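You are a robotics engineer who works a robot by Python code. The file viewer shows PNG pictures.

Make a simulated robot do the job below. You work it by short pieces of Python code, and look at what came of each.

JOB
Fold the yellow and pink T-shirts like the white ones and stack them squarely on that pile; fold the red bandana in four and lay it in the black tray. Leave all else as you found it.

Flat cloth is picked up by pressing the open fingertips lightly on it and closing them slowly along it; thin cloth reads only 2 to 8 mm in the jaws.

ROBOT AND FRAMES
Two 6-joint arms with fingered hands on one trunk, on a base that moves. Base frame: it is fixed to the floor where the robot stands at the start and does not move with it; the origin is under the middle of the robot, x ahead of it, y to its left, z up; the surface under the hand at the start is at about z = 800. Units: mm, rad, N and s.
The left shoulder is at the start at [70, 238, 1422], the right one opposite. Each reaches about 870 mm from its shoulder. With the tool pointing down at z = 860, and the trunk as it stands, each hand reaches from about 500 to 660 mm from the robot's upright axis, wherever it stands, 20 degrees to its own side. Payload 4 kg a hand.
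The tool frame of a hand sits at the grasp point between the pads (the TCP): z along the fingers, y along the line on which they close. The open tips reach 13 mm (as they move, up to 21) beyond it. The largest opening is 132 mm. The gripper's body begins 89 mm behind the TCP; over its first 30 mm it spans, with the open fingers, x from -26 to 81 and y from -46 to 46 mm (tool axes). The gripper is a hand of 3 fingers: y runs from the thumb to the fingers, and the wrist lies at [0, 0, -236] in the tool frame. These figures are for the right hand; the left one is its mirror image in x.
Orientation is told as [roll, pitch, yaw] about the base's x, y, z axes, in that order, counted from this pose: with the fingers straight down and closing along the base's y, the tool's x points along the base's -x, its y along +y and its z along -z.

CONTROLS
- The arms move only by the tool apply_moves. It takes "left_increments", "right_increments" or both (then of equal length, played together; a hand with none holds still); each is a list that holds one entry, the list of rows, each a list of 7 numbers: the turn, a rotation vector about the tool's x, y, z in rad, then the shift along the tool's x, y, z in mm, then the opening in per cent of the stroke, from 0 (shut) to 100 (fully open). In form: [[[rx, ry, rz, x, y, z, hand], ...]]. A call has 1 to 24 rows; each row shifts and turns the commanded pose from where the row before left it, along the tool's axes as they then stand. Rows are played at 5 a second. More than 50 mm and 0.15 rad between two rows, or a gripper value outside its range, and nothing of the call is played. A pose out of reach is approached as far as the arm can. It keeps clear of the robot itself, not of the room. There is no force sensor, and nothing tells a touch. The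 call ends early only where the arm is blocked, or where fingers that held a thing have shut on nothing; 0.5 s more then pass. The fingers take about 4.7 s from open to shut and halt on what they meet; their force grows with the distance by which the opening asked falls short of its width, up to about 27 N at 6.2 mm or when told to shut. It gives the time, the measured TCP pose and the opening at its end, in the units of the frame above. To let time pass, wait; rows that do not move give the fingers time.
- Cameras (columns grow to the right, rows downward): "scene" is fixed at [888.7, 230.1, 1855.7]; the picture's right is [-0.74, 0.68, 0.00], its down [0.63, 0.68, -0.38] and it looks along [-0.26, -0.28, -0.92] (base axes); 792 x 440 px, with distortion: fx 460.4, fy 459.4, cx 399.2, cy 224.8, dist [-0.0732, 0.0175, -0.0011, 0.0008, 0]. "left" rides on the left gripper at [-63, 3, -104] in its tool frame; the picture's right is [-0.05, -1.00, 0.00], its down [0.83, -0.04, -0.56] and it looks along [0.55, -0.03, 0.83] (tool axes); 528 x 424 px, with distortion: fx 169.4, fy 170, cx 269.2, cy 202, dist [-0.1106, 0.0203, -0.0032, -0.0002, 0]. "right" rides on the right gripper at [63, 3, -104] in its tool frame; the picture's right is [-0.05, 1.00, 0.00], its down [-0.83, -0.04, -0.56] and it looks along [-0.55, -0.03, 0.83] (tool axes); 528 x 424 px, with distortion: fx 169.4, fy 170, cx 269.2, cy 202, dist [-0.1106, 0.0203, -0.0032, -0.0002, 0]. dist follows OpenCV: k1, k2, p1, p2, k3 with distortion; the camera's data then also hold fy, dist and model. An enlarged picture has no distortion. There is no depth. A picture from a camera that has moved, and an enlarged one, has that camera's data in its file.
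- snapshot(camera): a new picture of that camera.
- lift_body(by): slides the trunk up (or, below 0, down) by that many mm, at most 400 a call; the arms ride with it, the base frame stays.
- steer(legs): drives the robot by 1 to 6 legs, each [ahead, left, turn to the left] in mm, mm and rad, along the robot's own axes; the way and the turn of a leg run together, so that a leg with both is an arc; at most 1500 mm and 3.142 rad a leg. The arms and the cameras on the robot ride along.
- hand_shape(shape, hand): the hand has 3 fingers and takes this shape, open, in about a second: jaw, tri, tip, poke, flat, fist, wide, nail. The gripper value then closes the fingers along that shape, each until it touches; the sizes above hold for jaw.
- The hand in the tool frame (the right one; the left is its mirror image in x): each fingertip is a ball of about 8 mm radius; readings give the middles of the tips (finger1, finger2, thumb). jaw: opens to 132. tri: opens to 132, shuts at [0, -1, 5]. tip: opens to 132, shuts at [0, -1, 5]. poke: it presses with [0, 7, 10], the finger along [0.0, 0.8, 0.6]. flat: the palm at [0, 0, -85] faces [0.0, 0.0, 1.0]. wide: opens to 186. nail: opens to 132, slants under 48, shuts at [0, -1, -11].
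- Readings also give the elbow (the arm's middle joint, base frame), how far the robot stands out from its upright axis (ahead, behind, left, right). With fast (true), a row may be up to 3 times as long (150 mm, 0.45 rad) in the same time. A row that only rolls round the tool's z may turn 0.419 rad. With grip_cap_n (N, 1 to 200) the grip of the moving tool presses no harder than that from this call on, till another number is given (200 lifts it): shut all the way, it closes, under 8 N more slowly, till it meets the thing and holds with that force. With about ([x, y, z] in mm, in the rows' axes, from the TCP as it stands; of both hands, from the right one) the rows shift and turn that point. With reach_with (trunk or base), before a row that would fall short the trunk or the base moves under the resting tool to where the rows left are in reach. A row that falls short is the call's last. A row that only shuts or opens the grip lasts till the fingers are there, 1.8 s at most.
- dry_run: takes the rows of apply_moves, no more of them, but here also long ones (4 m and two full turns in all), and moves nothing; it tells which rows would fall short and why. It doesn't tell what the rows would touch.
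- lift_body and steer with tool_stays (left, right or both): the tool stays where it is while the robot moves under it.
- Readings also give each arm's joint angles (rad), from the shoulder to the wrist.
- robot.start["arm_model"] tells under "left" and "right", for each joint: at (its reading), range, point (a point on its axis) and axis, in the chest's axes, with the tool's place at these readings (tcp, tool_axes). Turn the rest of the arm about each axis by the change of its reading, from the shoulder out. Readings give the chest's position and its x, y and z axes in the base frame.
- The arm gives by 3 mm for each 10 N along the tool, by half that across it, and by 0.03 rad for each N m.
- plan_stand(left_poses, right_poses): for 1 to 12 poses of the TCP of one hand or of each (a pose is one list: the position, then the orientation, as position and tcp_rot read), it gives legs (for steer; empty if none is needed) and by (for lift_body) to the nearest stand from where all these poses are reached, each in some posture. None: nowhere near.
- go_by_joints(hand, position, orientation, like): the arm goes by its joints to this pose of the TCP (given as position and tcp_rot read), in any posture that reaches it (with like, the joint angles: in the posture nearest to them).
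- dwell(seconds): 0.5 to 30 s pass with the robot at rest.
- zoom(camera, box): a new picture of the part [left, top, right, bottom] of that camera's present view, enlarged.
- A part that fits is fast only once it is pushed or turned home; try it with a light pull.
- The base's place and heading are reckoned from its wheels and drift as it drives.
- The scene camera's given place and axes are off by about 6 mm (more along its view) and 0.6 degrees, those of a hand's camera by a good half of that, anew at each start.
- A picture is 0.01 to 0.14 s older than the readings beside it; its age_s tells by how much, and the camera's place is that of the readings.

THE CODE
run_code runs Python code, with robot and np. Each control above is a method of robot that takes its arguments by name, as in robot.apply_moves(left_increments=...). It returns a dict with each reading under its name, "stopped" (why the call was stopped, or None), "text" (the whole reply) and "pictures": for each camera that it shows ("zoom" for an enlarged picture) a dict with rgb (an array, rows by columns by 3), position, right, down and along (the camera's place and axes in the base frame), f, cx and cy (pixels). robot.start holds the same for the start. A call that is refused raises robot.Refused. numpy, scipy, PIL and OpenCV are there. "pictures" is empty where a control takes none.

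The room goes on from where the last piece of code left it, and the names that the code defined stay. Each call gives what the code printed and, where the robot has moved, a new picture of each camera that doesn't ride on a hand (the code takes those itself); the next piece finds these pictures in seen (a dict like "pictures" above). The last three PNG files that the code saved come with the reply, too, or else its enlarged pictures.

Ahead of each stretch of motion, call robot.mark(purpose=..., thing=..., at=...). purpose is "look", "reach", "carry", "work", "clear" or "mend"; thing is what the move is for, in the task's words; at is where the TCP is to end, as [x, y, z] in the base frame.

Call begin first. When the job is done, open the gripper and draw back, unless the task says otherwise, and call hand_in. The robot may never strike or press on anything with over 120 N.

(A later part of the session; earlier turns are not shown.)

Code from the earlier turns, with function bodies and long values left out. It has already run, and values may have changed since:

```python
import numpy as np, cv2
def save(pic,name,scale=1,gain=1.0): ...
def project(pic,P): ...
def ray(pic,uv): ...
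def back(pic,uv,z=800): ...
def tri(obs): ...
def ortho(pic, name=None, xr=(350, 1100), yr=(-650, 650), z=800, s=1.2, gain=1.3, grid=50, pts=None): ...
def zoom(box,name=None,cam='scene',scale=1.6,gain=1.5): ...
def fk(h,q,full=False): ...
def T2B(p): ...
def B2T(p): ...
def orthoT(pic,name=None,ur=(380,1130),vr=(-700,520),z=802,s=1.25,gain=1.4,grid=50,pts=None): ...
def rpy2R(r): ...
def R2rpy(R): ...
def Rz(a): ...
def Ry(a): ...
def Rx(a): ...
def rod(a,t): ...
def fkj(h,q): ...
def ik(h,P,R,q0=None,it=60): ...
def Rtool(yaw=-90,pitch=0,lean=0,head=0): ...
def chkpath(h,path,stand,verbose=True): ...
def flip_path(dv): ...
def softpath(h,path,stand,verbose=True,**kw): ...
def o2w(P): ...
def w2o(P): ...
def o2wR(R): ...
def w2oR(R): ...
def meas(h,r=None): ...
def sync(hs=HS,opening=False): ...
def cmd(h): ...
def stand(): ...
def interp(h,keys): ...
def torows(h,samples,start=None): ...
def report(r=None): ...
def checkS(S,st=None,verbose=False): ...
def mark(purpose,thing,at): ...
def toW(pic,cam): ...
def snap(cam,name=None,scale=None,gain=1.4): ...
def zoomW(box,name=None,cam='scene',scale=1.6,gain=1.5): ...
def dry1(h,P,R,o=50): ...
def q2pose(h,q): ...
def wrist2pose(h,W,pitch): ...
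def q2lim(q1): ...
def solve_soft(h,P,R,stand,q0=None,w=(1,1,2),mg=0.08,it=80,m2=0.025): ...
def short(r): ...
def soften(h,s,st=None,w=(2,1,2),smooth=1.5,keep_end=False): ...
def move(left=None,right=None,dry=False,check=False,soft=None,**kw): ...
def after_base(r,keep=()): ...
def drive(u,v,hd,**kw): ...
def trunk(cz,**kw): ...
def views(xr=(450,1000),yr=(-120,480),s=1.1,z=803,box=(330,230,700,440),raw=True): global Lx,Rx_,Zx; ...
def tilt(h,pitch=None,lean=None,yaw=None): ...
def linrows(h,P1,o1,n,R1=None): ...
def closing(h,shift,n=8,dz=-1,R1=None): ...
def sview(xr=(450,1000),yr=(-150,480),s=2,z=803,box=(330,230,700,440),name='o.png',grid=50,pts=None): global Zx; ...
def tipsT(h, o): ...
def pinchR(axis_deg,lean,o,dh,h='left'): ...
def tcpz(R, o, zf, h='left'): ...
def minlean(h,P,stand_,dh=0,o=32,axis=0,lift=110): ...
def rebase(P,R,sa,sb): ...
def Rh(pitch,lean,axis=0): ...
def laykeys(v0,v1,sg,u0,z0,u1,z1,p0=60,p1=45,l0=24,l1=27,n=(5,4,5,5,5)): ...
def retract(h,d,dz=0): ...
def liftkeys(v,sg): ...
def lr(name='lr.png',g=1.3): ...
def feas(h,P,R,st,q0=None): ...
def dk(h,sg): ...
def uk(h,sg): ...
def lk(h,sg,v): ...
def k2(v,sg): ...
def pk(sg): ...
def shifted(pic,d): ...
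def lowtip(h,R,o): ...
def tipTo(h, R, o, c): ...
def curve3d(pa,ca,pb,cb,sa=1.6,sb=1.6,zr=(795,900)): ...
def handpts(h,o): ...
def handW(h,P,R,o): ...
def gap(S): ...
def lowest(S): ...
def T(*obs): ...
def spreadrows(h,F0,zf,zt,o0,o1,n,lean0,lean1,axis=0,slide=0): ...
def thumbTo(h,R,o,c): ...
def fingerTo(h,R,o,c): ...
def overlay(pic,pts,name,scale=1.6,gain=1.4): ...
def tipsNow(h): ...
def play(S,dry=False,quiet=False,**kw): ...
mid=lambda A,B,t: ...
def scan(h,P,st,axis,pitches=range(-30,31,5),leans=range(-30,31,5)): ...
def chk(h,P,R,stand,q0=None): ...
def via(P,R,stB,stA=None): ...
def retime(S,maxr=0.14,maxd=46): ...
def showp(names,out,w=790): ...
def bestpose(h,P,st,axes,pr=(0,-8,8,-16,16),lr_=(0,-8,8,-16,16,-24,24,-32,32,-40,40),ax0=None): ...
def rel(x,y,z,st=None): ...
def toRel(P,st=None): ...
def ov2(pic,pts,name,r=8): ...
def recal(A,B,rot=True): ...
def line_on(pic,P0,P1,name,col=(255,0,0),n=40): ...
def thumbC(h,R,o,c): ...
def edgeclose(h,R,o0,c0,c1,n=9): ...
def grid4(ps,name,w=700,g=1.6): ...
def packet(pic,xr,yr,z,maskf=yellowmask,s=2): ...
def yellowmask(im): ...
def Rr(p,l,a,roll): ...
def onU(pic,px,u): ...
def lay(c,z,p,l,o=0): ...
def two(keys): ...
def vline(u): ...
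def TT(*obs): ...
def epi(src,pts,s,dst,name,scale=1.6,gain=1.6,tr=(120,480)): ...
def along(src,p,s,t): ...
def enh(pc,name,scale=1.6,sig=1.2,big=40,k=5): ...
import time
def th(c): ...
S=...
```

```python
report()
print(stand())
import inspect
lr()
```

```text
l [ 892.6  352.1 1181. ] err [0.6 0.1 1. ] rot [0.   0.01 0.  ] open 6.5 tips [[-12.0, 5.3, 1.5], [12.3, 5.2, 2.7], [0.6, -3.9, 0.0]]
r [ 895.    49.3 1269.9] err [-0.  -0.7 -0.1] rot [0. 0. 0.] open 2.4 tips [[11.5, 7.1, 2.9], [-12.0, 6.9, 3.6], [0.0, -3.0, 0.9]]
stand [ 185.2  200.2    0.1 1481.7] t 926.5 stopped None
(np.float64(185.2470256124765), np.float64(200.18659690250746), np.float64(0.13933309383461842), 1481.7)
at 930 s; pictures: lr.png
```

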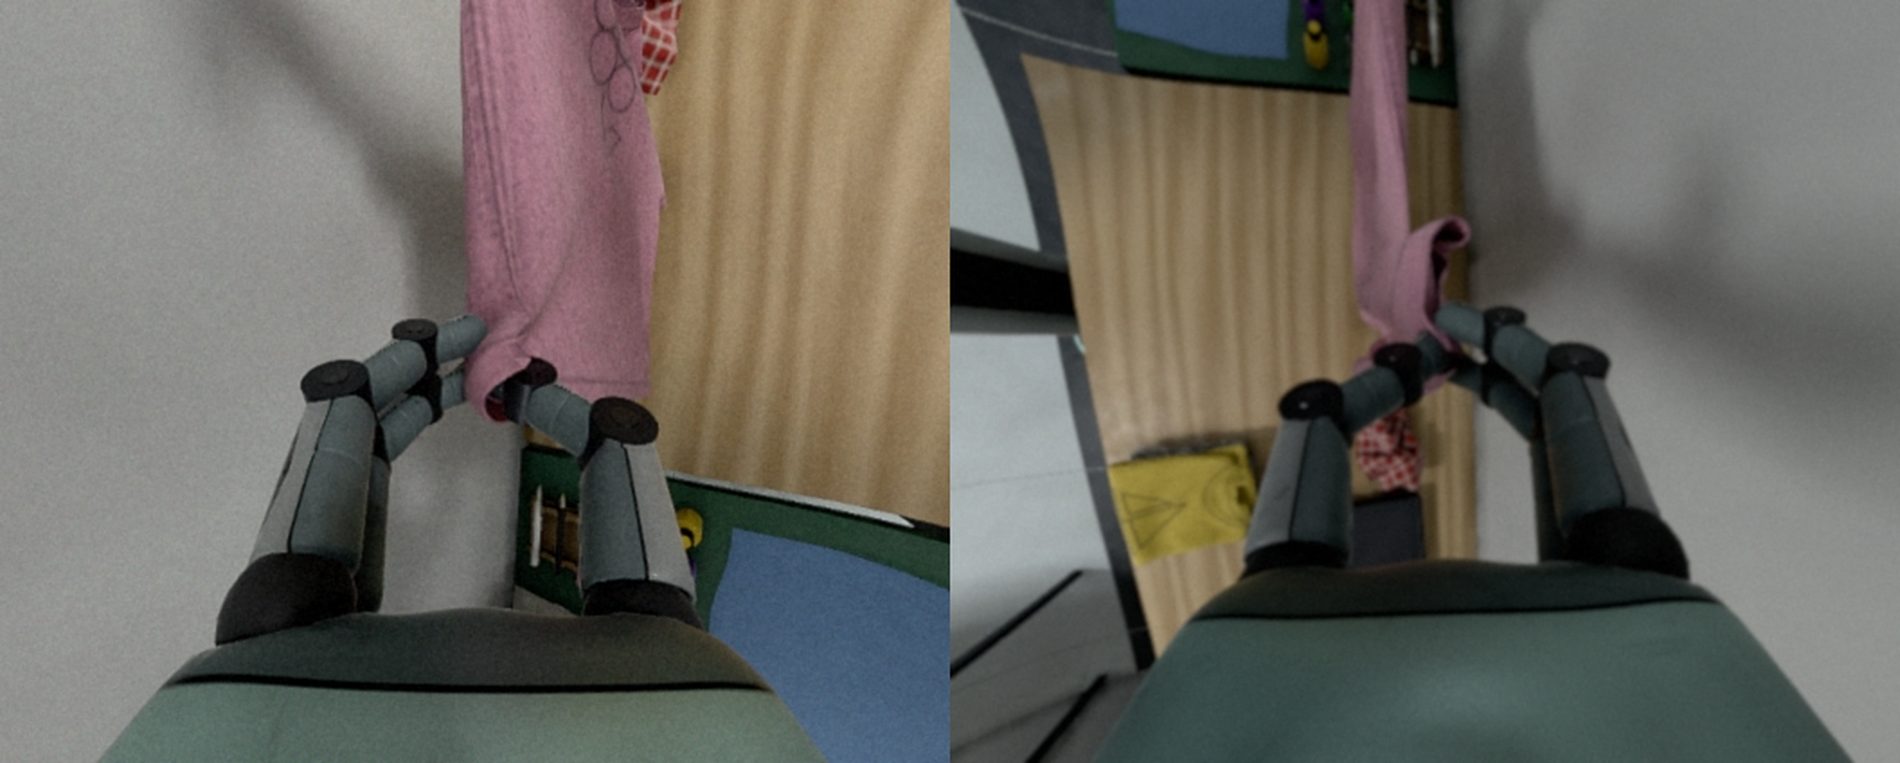

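```python
Sx=snap('scene','s.png',scale=2.0)
Zx=zoomW((380,180,792,440),'z1.png')
```

```text
at 930 s; pictures: s.png, z1.png
```

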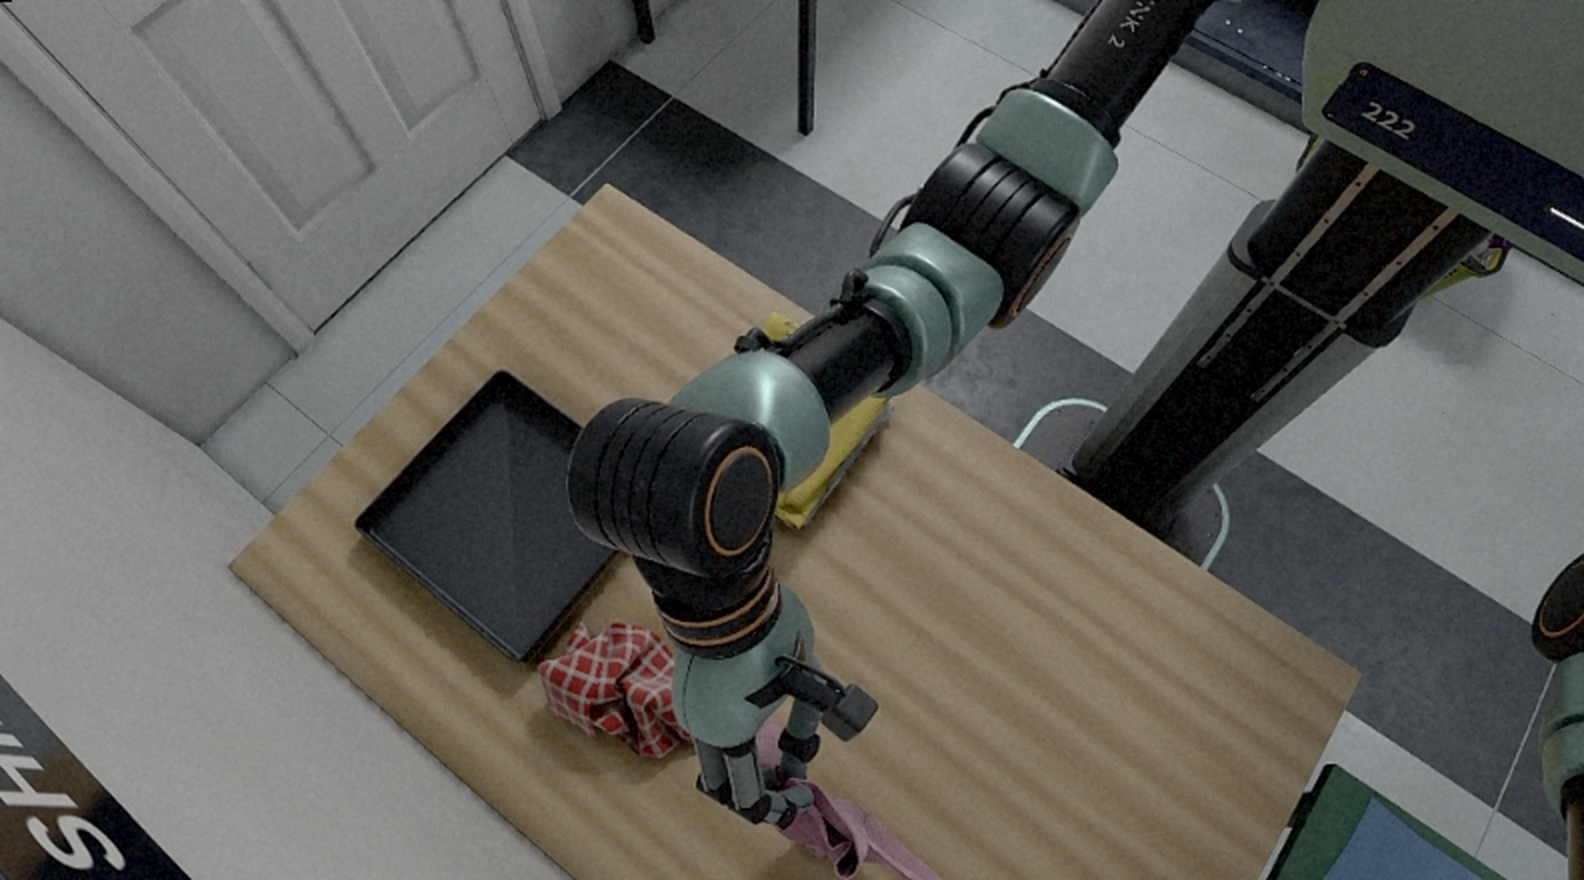

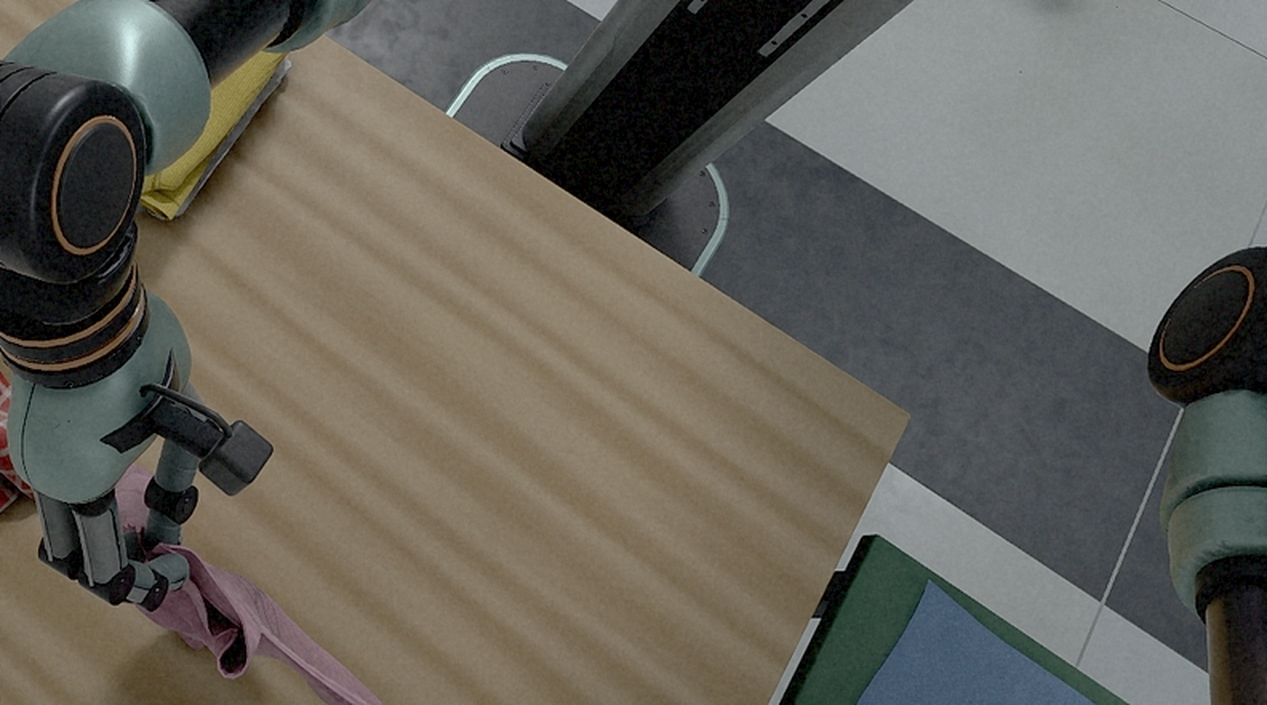

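```python
Zc=zoomW((330,320,480,440),'z1.png',gain=1.7)
for P in [(895,-10,1085),(895,-10,1025),(895,-10,965),(895,49,830),(860,10,1025),(930,10,1025)]:
    print(P, np.round(project(Zc,np.array(P,float))*1.6))
Lx=snap('left');Rx_=snap('right')
ZR=zoomW((170,120,350,280),'z2.png',cam='right',gain=1.6)
for P in [(895,-10,1085),(895,-10,1025),(895,-10,965),(895,49,830),(860,10,1025),(930,10,1025)]:
    print(P, np.round(project(ZR,np.array(P,float))*1.6), np.round(project(Lx,np.array(P,float))))
```

```text
(895, -10, 1085) [432. 309.]
(895, -10, 1025) [444. 326.]
(895, -10, 965) [454. 340.]
(895, 49, 830) [600. 469.]
(860, 10, 1025) [567. 271.]
(930, 10, 1025) [424. 468.]
(895, -10, 1085) [360. 425.] [328. -98.]
(895, -10, 1025) [346. 402.] [338. -28.]
(895, -10, 965) [337. 385.] [346.   9.]
(895, 49, 830) [317. 287.] [360.  79.]
(860, 10, 1025) [276. 370.] [363. -36.]
(930, 10, 1025) [409. 360.] [316.   0.]
at 930 s; pictures: z1.png, z2.png
```

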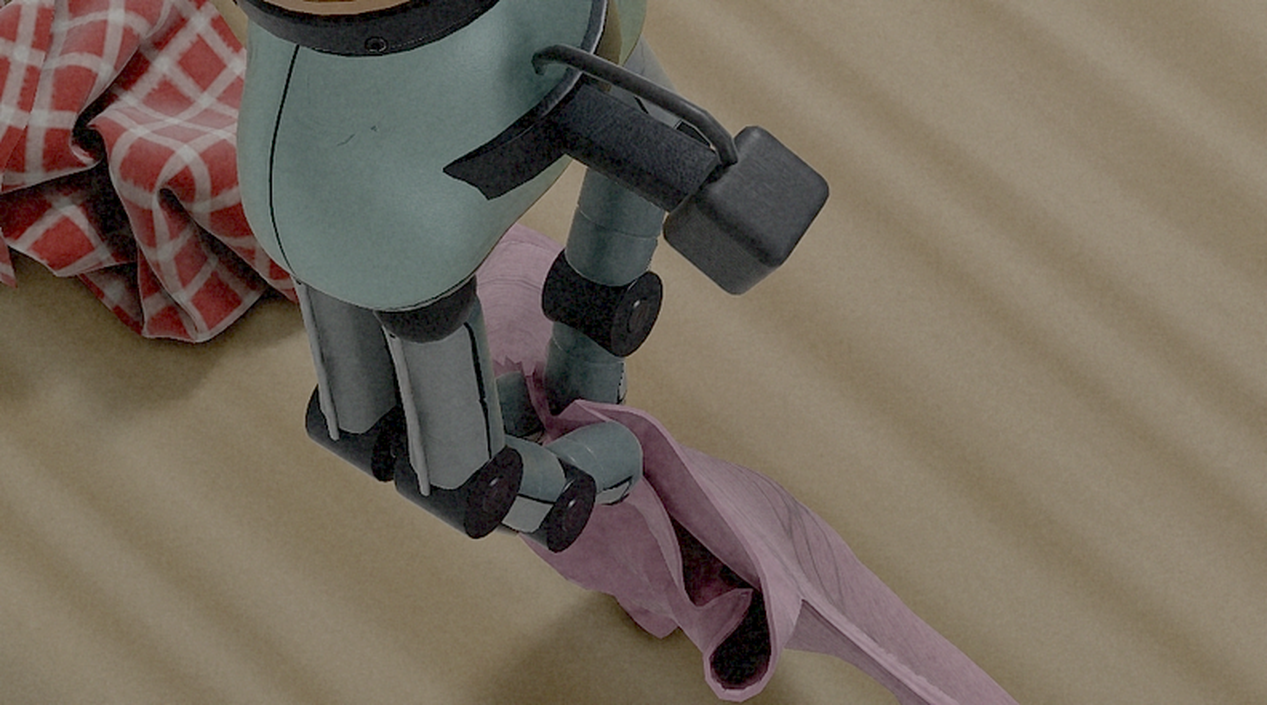

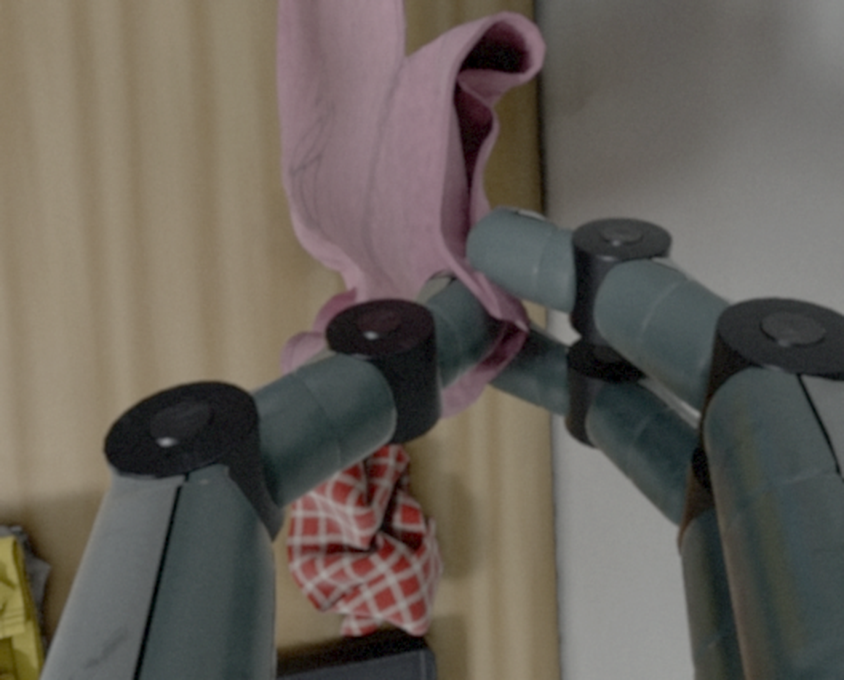

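```python
TT((Zc,(515,226),1.6),(ZR,(286,358),1.6))
mark('work','pink T-shirt',(690,62,1058))
L=[(3,(880,353,1138),Rh(38,-32,0),0),(6,(768,360,1040),Rh(28,-32,0),0),(4,(700,366,975),Rh(18,-32,0),0)]
Rr_=[(3,(880,50,1226),Rh(14,27,0),0),(6,(762,57,1124),Rh(6,28,0),0),(4,(690,63,1057),Rh(0,29,0),0)]
S=move(left=L,right=Rr_,soft=True,check=True)
print(gap(S),lowest(S))
play(S,dry=True)
```

```text
[861.  -1. 993.] [[14.7, 23.0], [-3.9, 14.4]]
left rows 13 max step 28.7 0.054 max dq 0.06 margin (np.float64(0.27), 6, [0.35, 0.11, 0.0, 1.47, 0.7, -1.32, -0.18])
right rows 13 max step 30.0 0.032 max dq 0.09 margin (np.float64(0.13), 8, [0.53, 0.05, 0.0, 1.49, 0.56, -1.87, 0.17])
[273, 273, 273, 274, 273, 273, 273, 273, 272, 271, 270, 269, 269] {'left': [1152, 1136, 1120, 1105, 1089, 1072, 1056, 1039, 1023, 1005, 986, 969, 960], 'right': [1244, 1228, 1211, 1195, 1178, 1160, 1142, 1125, 1107, 1088, 1067, 1049, 1039]}
DRY: ['every row is in reach']
at 930 s; pictures: scene
```

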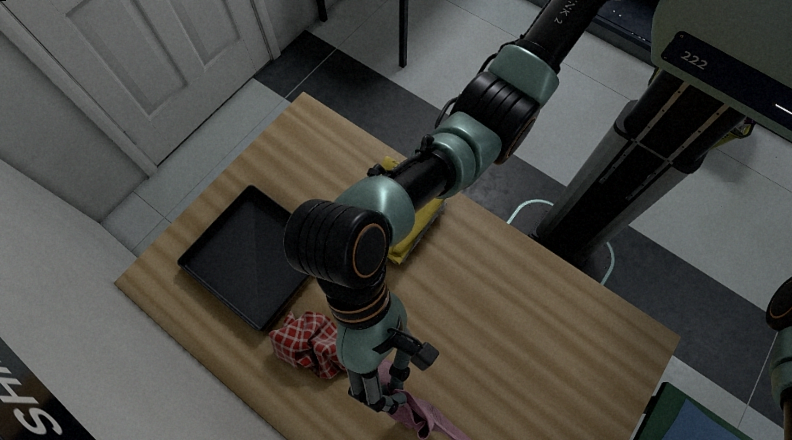

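```python
play(S)
Lx=snap('left');Rx_=snap('right');lr()
Zx=zoomW((330,230,630,440),'z1.png',gain=1.6)
```

```text
l [699.8 366.1 976. ] err [-0.2  0.1  1. ] rot [-0.  0. -0.] open 6.5 tips [[-12.0, 5.3, 1.5], [12.3, 5.2, 2.7], [0.6, -3.9, 0.0]]
r [ 688.9   63.1 1057.2] err [-1.1  0.1  0.2] rot [ 0. -0. -0.] open 2.4 tips [[11.5, 7.1, 2.9], [-12.0, 6.9, 3.6], [-0.1, -3.0, -0.1]]
stand [ 185.2  200.2    0.1 1481.7] t 933.1 stopped None
at 935 s; pictures: scene, lr.png, z1.png
```

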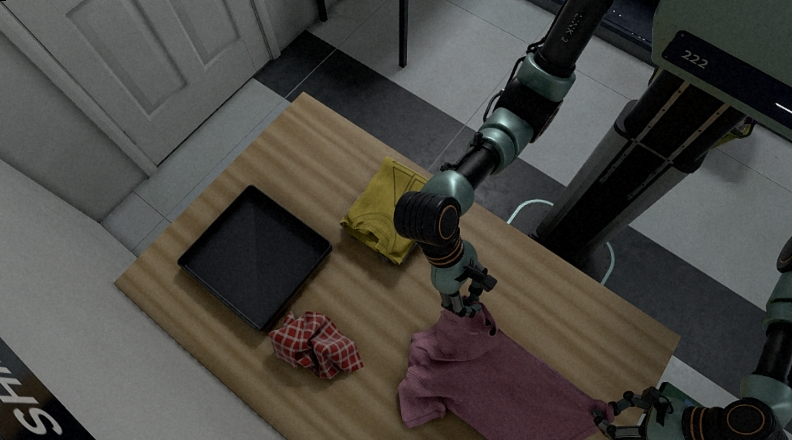

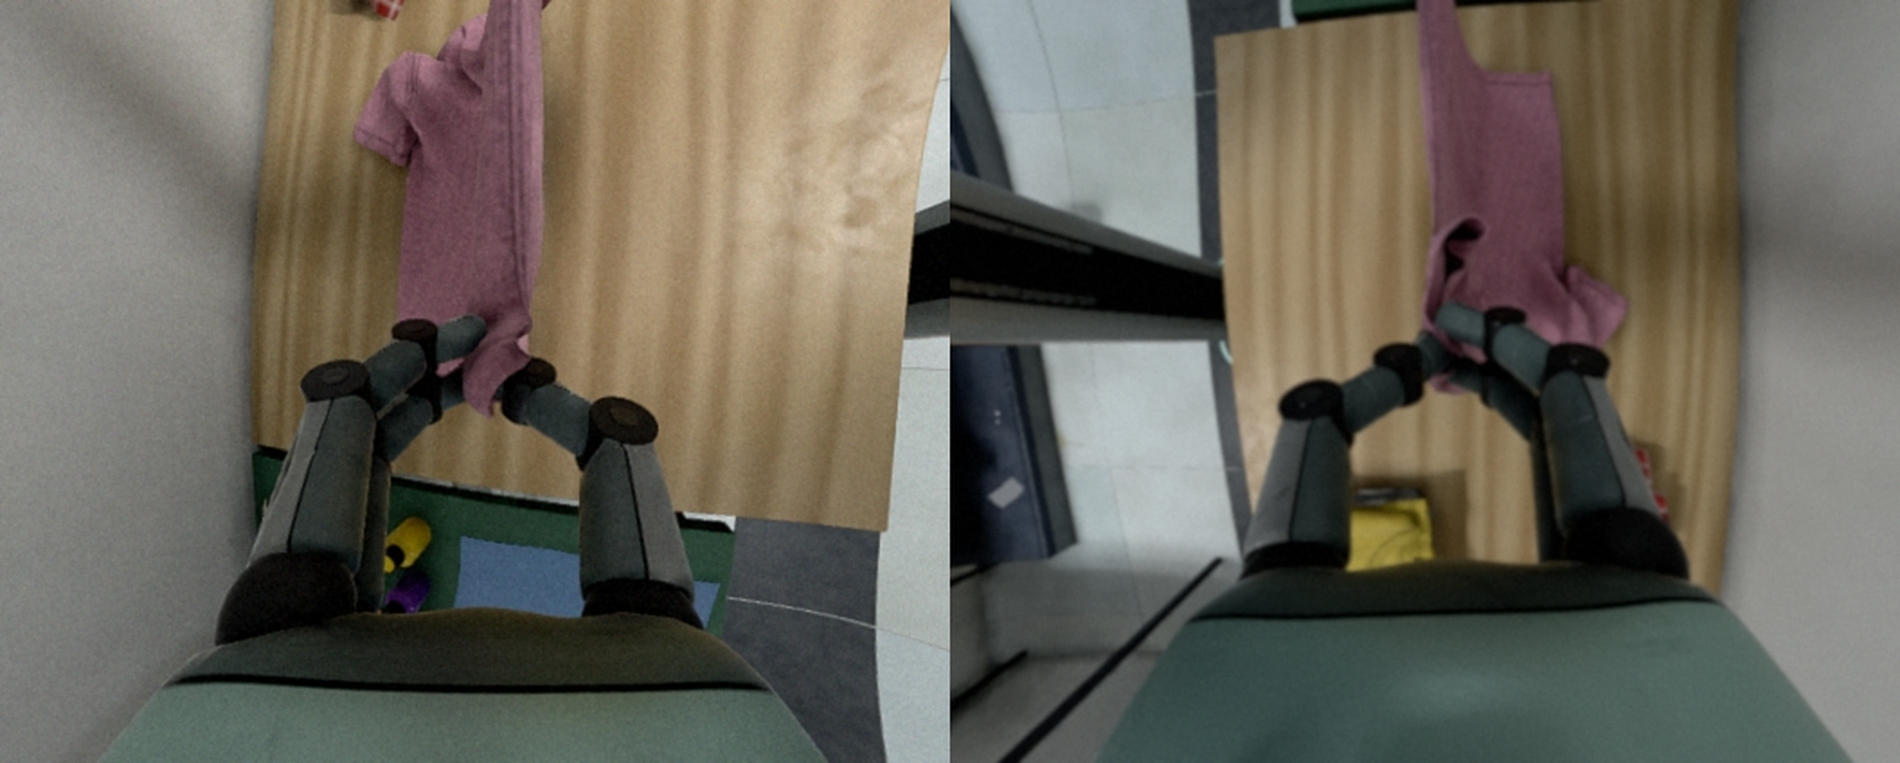

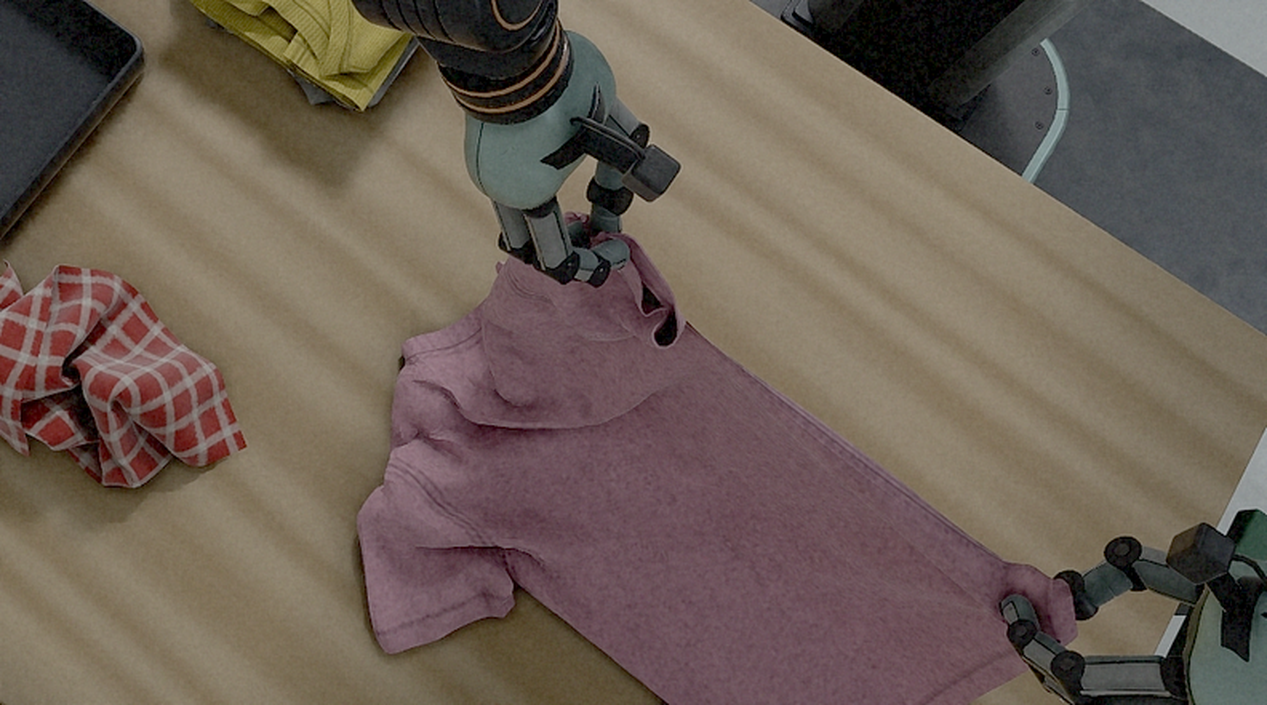

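```python
mark('work','pink T-shirt',(440,66,878))
L=[(5,(615,369,903),Rh(4,-32,0),0),(6,(512,369,842),Rh(-12,-32,0),0)]
Rr_=[(5,(590,67,975),Rh(-6,30,0),0),(6,(448,67,886),Rh(-14,30,0),0)]
S=move(left=L,right=Rr_,soft=True,check=True)
print(gap(S),lowest(S))
play(S,dry=True)
o=ortho(Zx,'o.png',xr=(550,1000),yr=(-100,450),z=803,s=2,gain=1.6)
```

```text
left rows 11 max step 26.4 0.058 max dq 0.02 margin (np.float64(0.29), 8, [-0.05, 0.13, 0.0, 1.36, 0.69, -1.49, -0.09])
right rows 11 max step 34.1 0.028 max dq 0.07 margin (np.float64(0.15), 0, [0.28, 0.04, 0.0, 1.61, 0.58, -1.86, 0.17])
[268, 268, 267, 267, 268, 270, 269, 269, 270, 270, 271] {'left': [951, 936, 918, 900, 885, 872, 859, 846, 835, 826, 821], 'right': [1028, 1012, 993, 973, 956, 938, 920, 902, 886, 873, 865]}
DRY: ['every row is in reach']
at 935 s; pictures: scene, o.png
```

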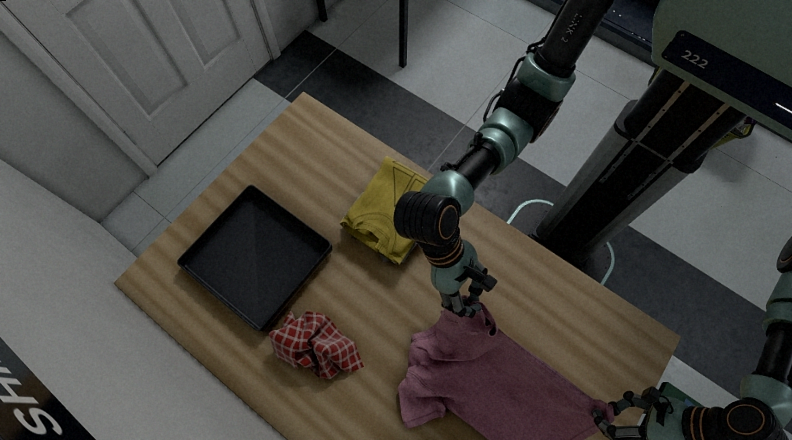

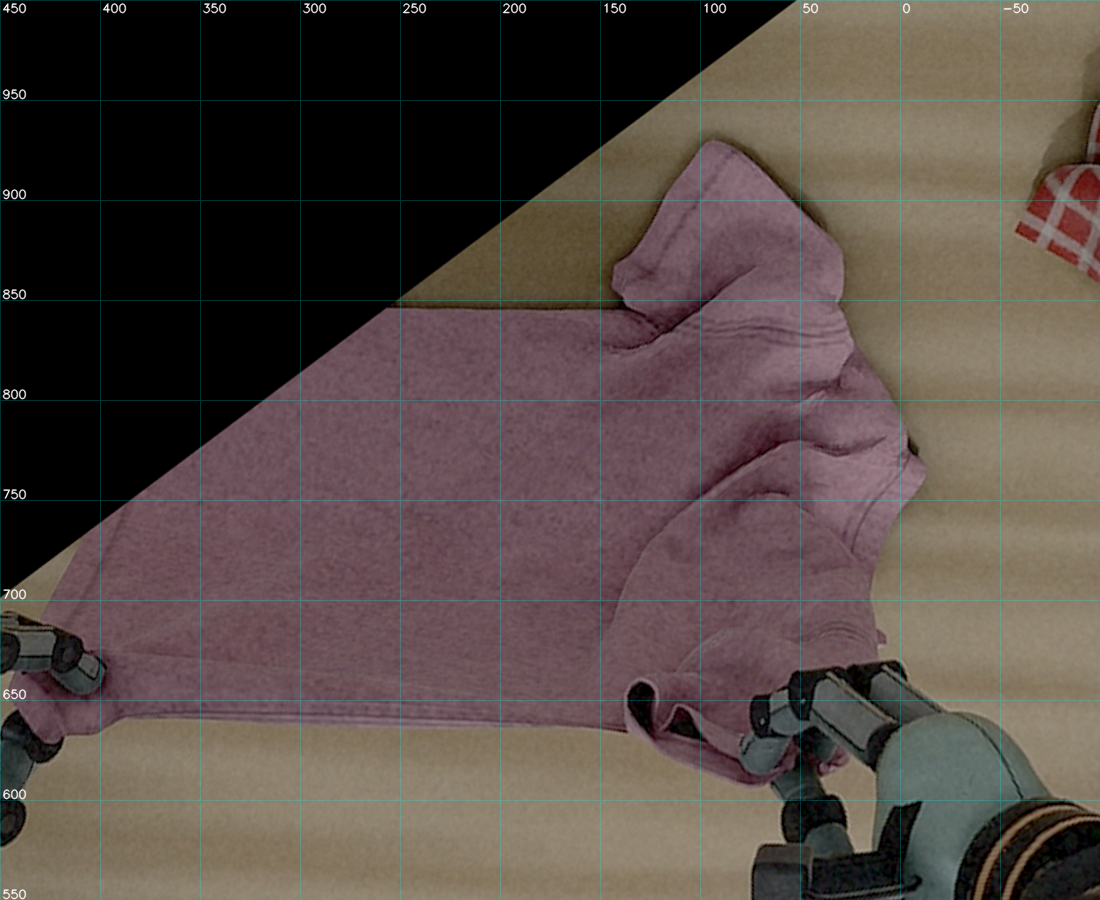

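```python
play(S)
views(xr=(400,950),yr=(-100,480),s=1.2,box=(330,200,700,440))
```

```text
l [510.7 368.4 844.1] err [-1.3 -0.6  2.1] rot [-0. -0.  0.] open 5.7 tips [[-12.1, 5.7, 2.9], [12.3, 5.2, 2.7], [0.6, -2.9, -0.9]]
r [447.9  67.4 886. ] err [-0.1  0.4  0. ] rot [ 0.01  0.   -0.  ] open 2.4 tips [[11.5, 7.1, 2.9], [-12.0, 6.9, 3.6], [-0.1, -3.0, -0.1]]
stand [ 185.2  200.2    0.1 1481.7] t 940.5 stopped None
at 941 s; pictures: scene, l.png, z1.png, o.png
```

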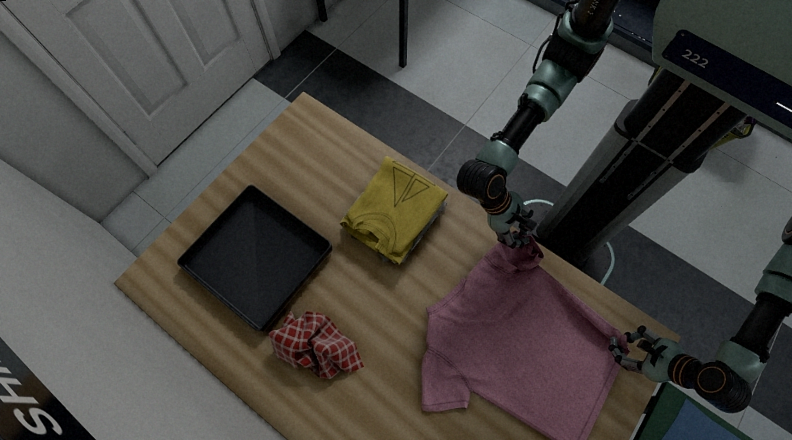

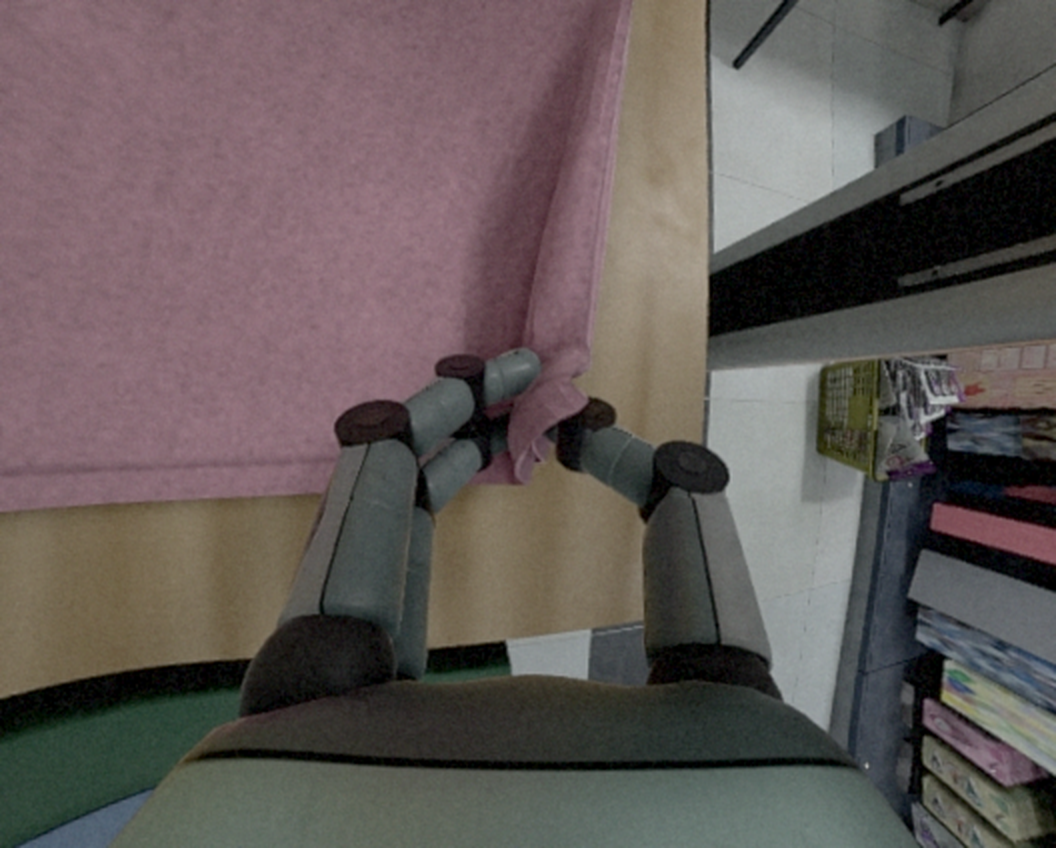

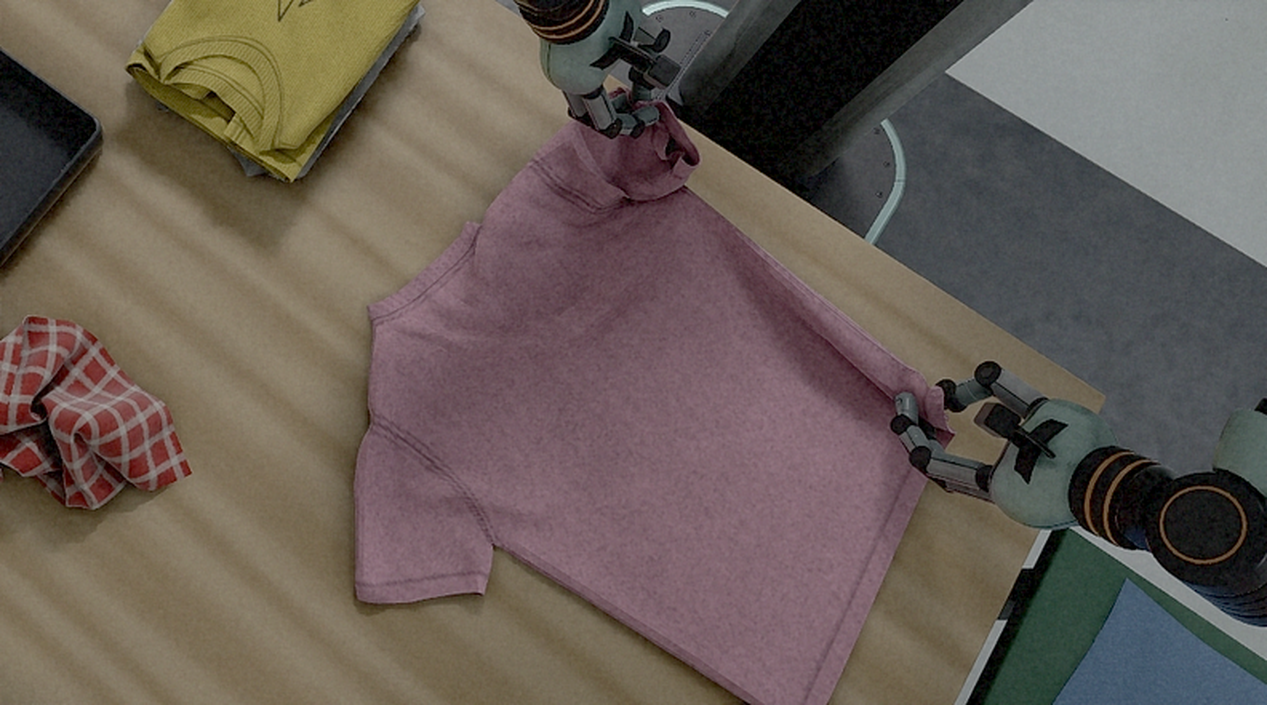

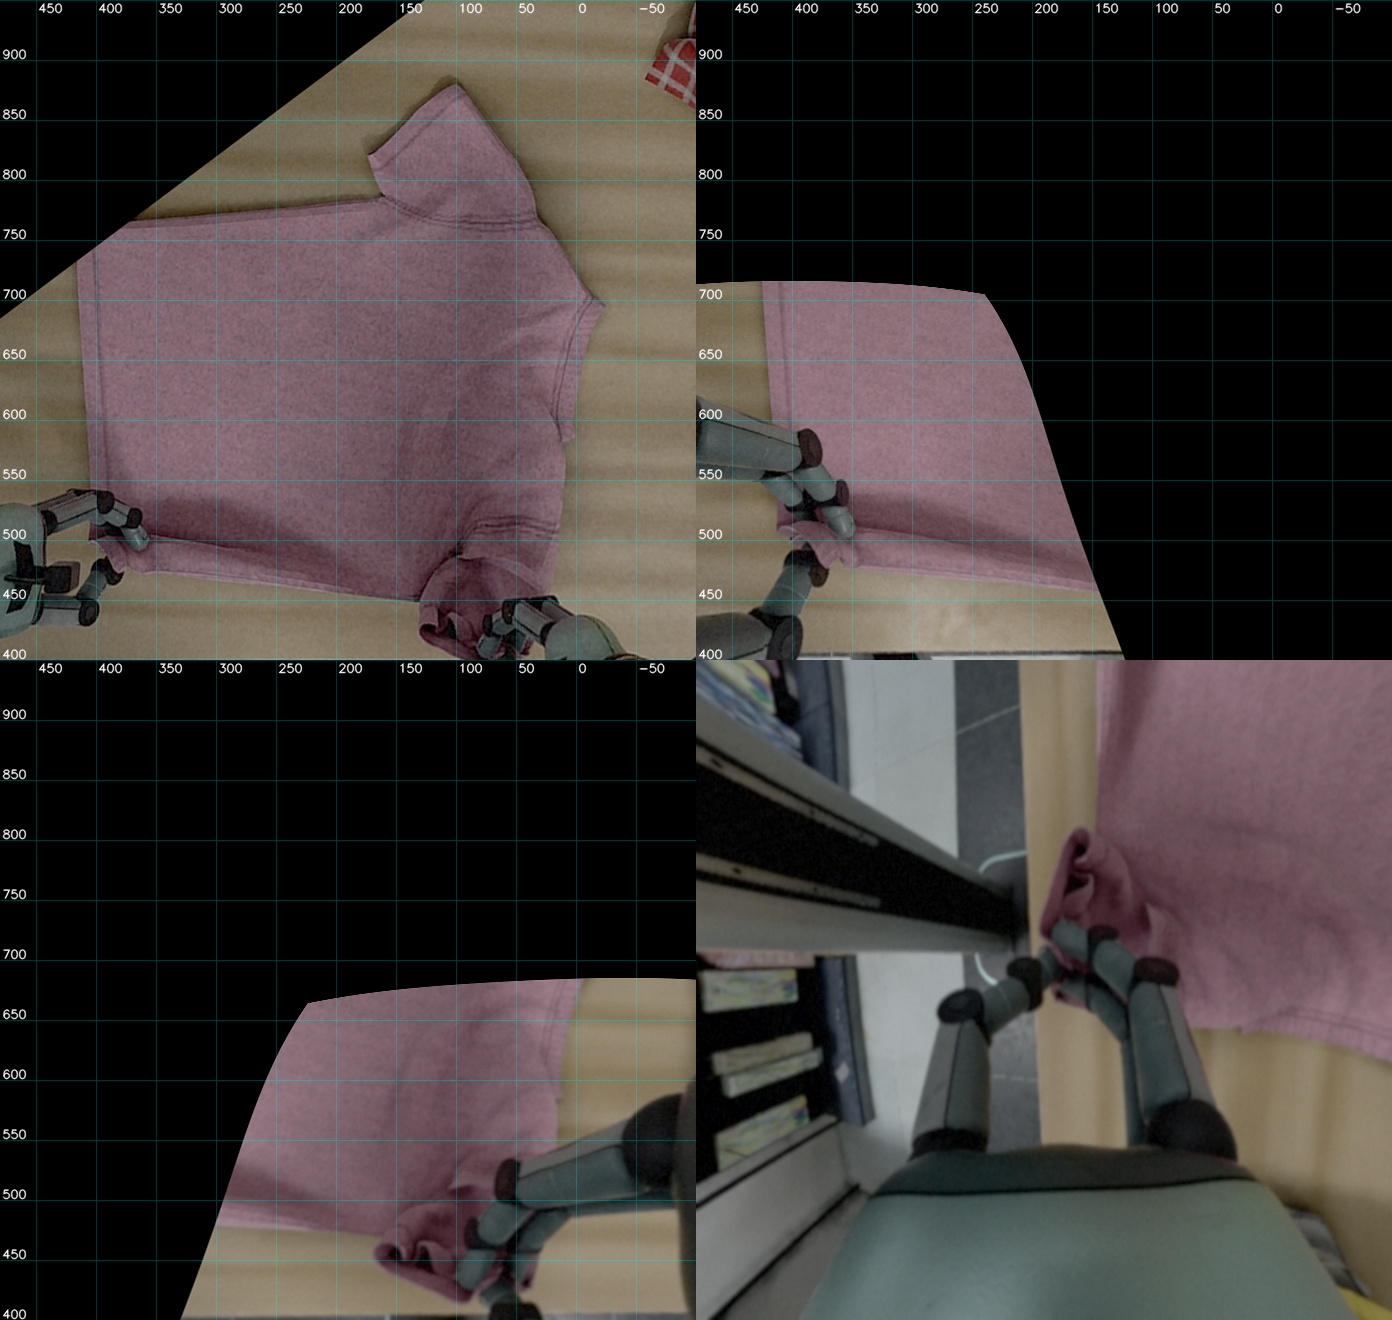

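```python
Zc=zoomW((420,240,540,340),'z1.png',gain=1.7)
ZR=zoomW((250,160,528,330),'z2.png',cam='right',gain=1.7)
```

```text
at 941 s; pictures: z1.png, z2.png
```

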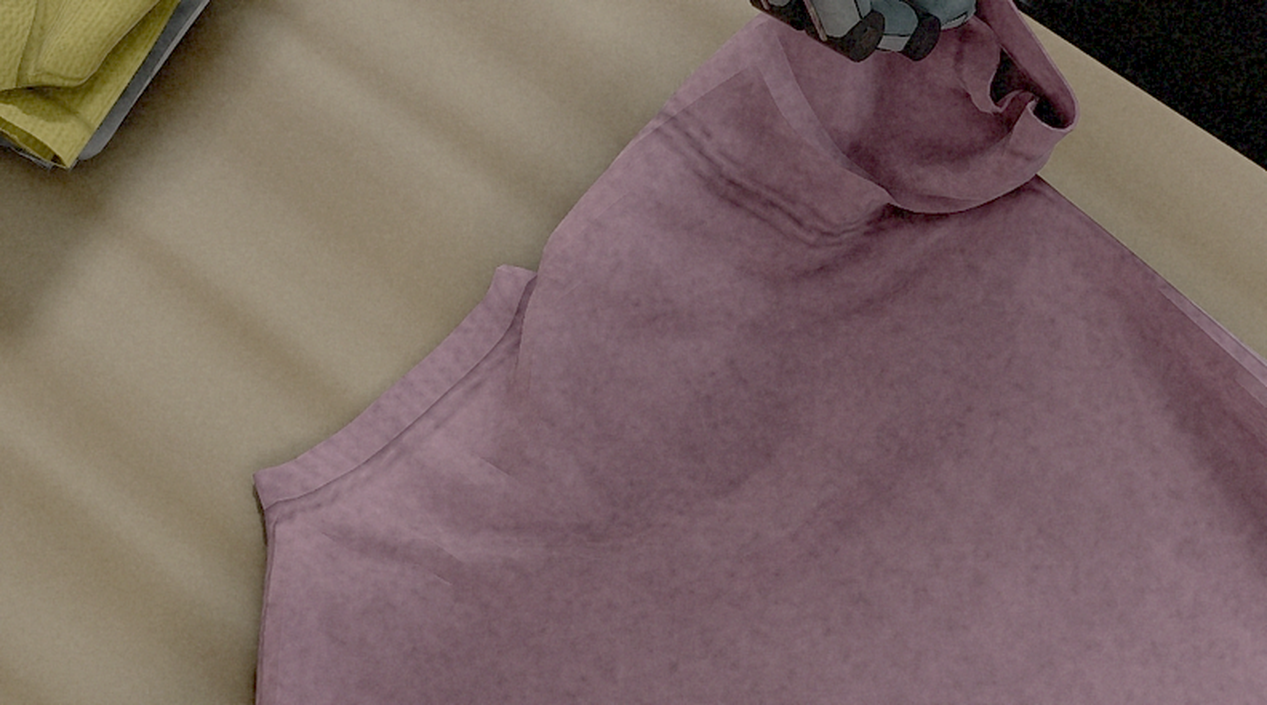

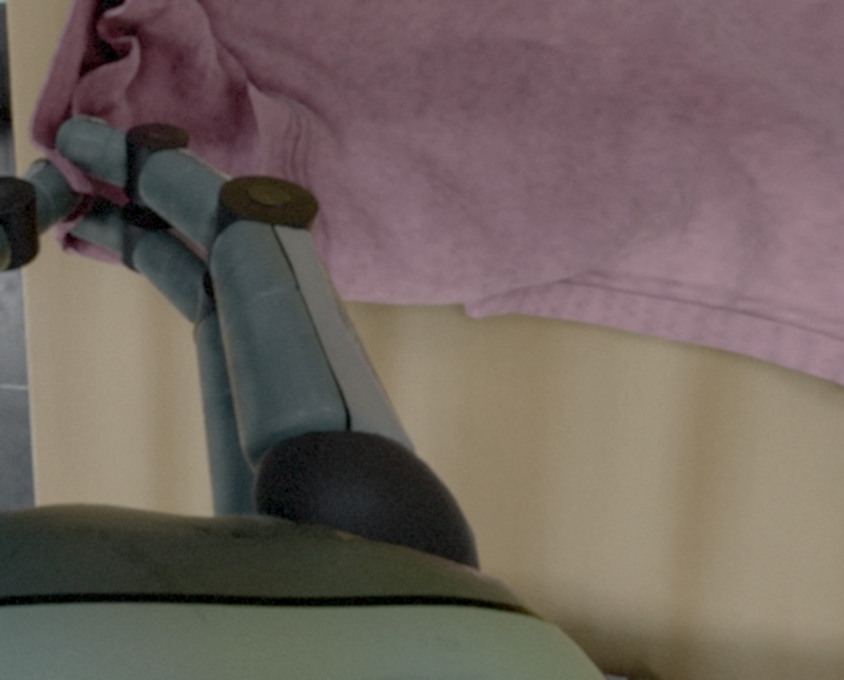

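```python
mark('work','pink T-shirt',(505,80,903))
L=[(3,(512,370,845),Rh(-15,-32,2),0),(3,(514,371,847),Rh(-18,-32,4),0)]
Rr_=[(3,(472,77,880),Rh(-16,30,2),0),(3,(505,80,903),Rh(-19,30,4),0)]
S=move(left=L,right=Rr_,soft=True,check=True)
print(gap(S),lowest(S))
play(S)
Zc=zoomW((420,240,540,340),'z2.png',gain=1.7)
views(xr=(400,950),yr=(-100,480),s=1.2,box=(330,200,700,440),raw=False)
```

```text
left rows 6 max step 1.2 0.024 max dq 0.02 margin (np.float64(0.29), 0, [-0.06, 0.13, 0.0, 1.32, 0.69, -1.51, -0.07])
right rows 6 max step 16.9 0.025 max dq 0.05 margin (np.float64(0.15), 4, [-0.08, -0.01, 0.0, 1.52, 0.51, -1.76, 0.04])
[267, 261, 257, 255, 255, 255] {'left': [822, 823, 824, 825, 825, 825], 'right': [863, 860, 859, 864, 875, 882]}
l [513.4 370.8 849.3] err [-0.6 -0.2  2.3] rot [0.   0.01 0.  ] open 4.1 tips [[-12.1, 5.7, 2.9], [11.9, 5.1, 3.9], [0.6, -2.9, -0.9]]
r [504.7  80.5 903.1] err [-0.3  0.5  0.1] rot [ 0.  0. -0.] open 2.4 tips [[11.5, 7.1, 2.9], [-12.0, 6.9, 3.6], [-0.1, -3.0, -0.1]]
stand [ 185.2  200.2    0.1 1481.7] t 942.3 stopped None
at 943 s; pictures: scene, z2.png, z1.png, o.png
```

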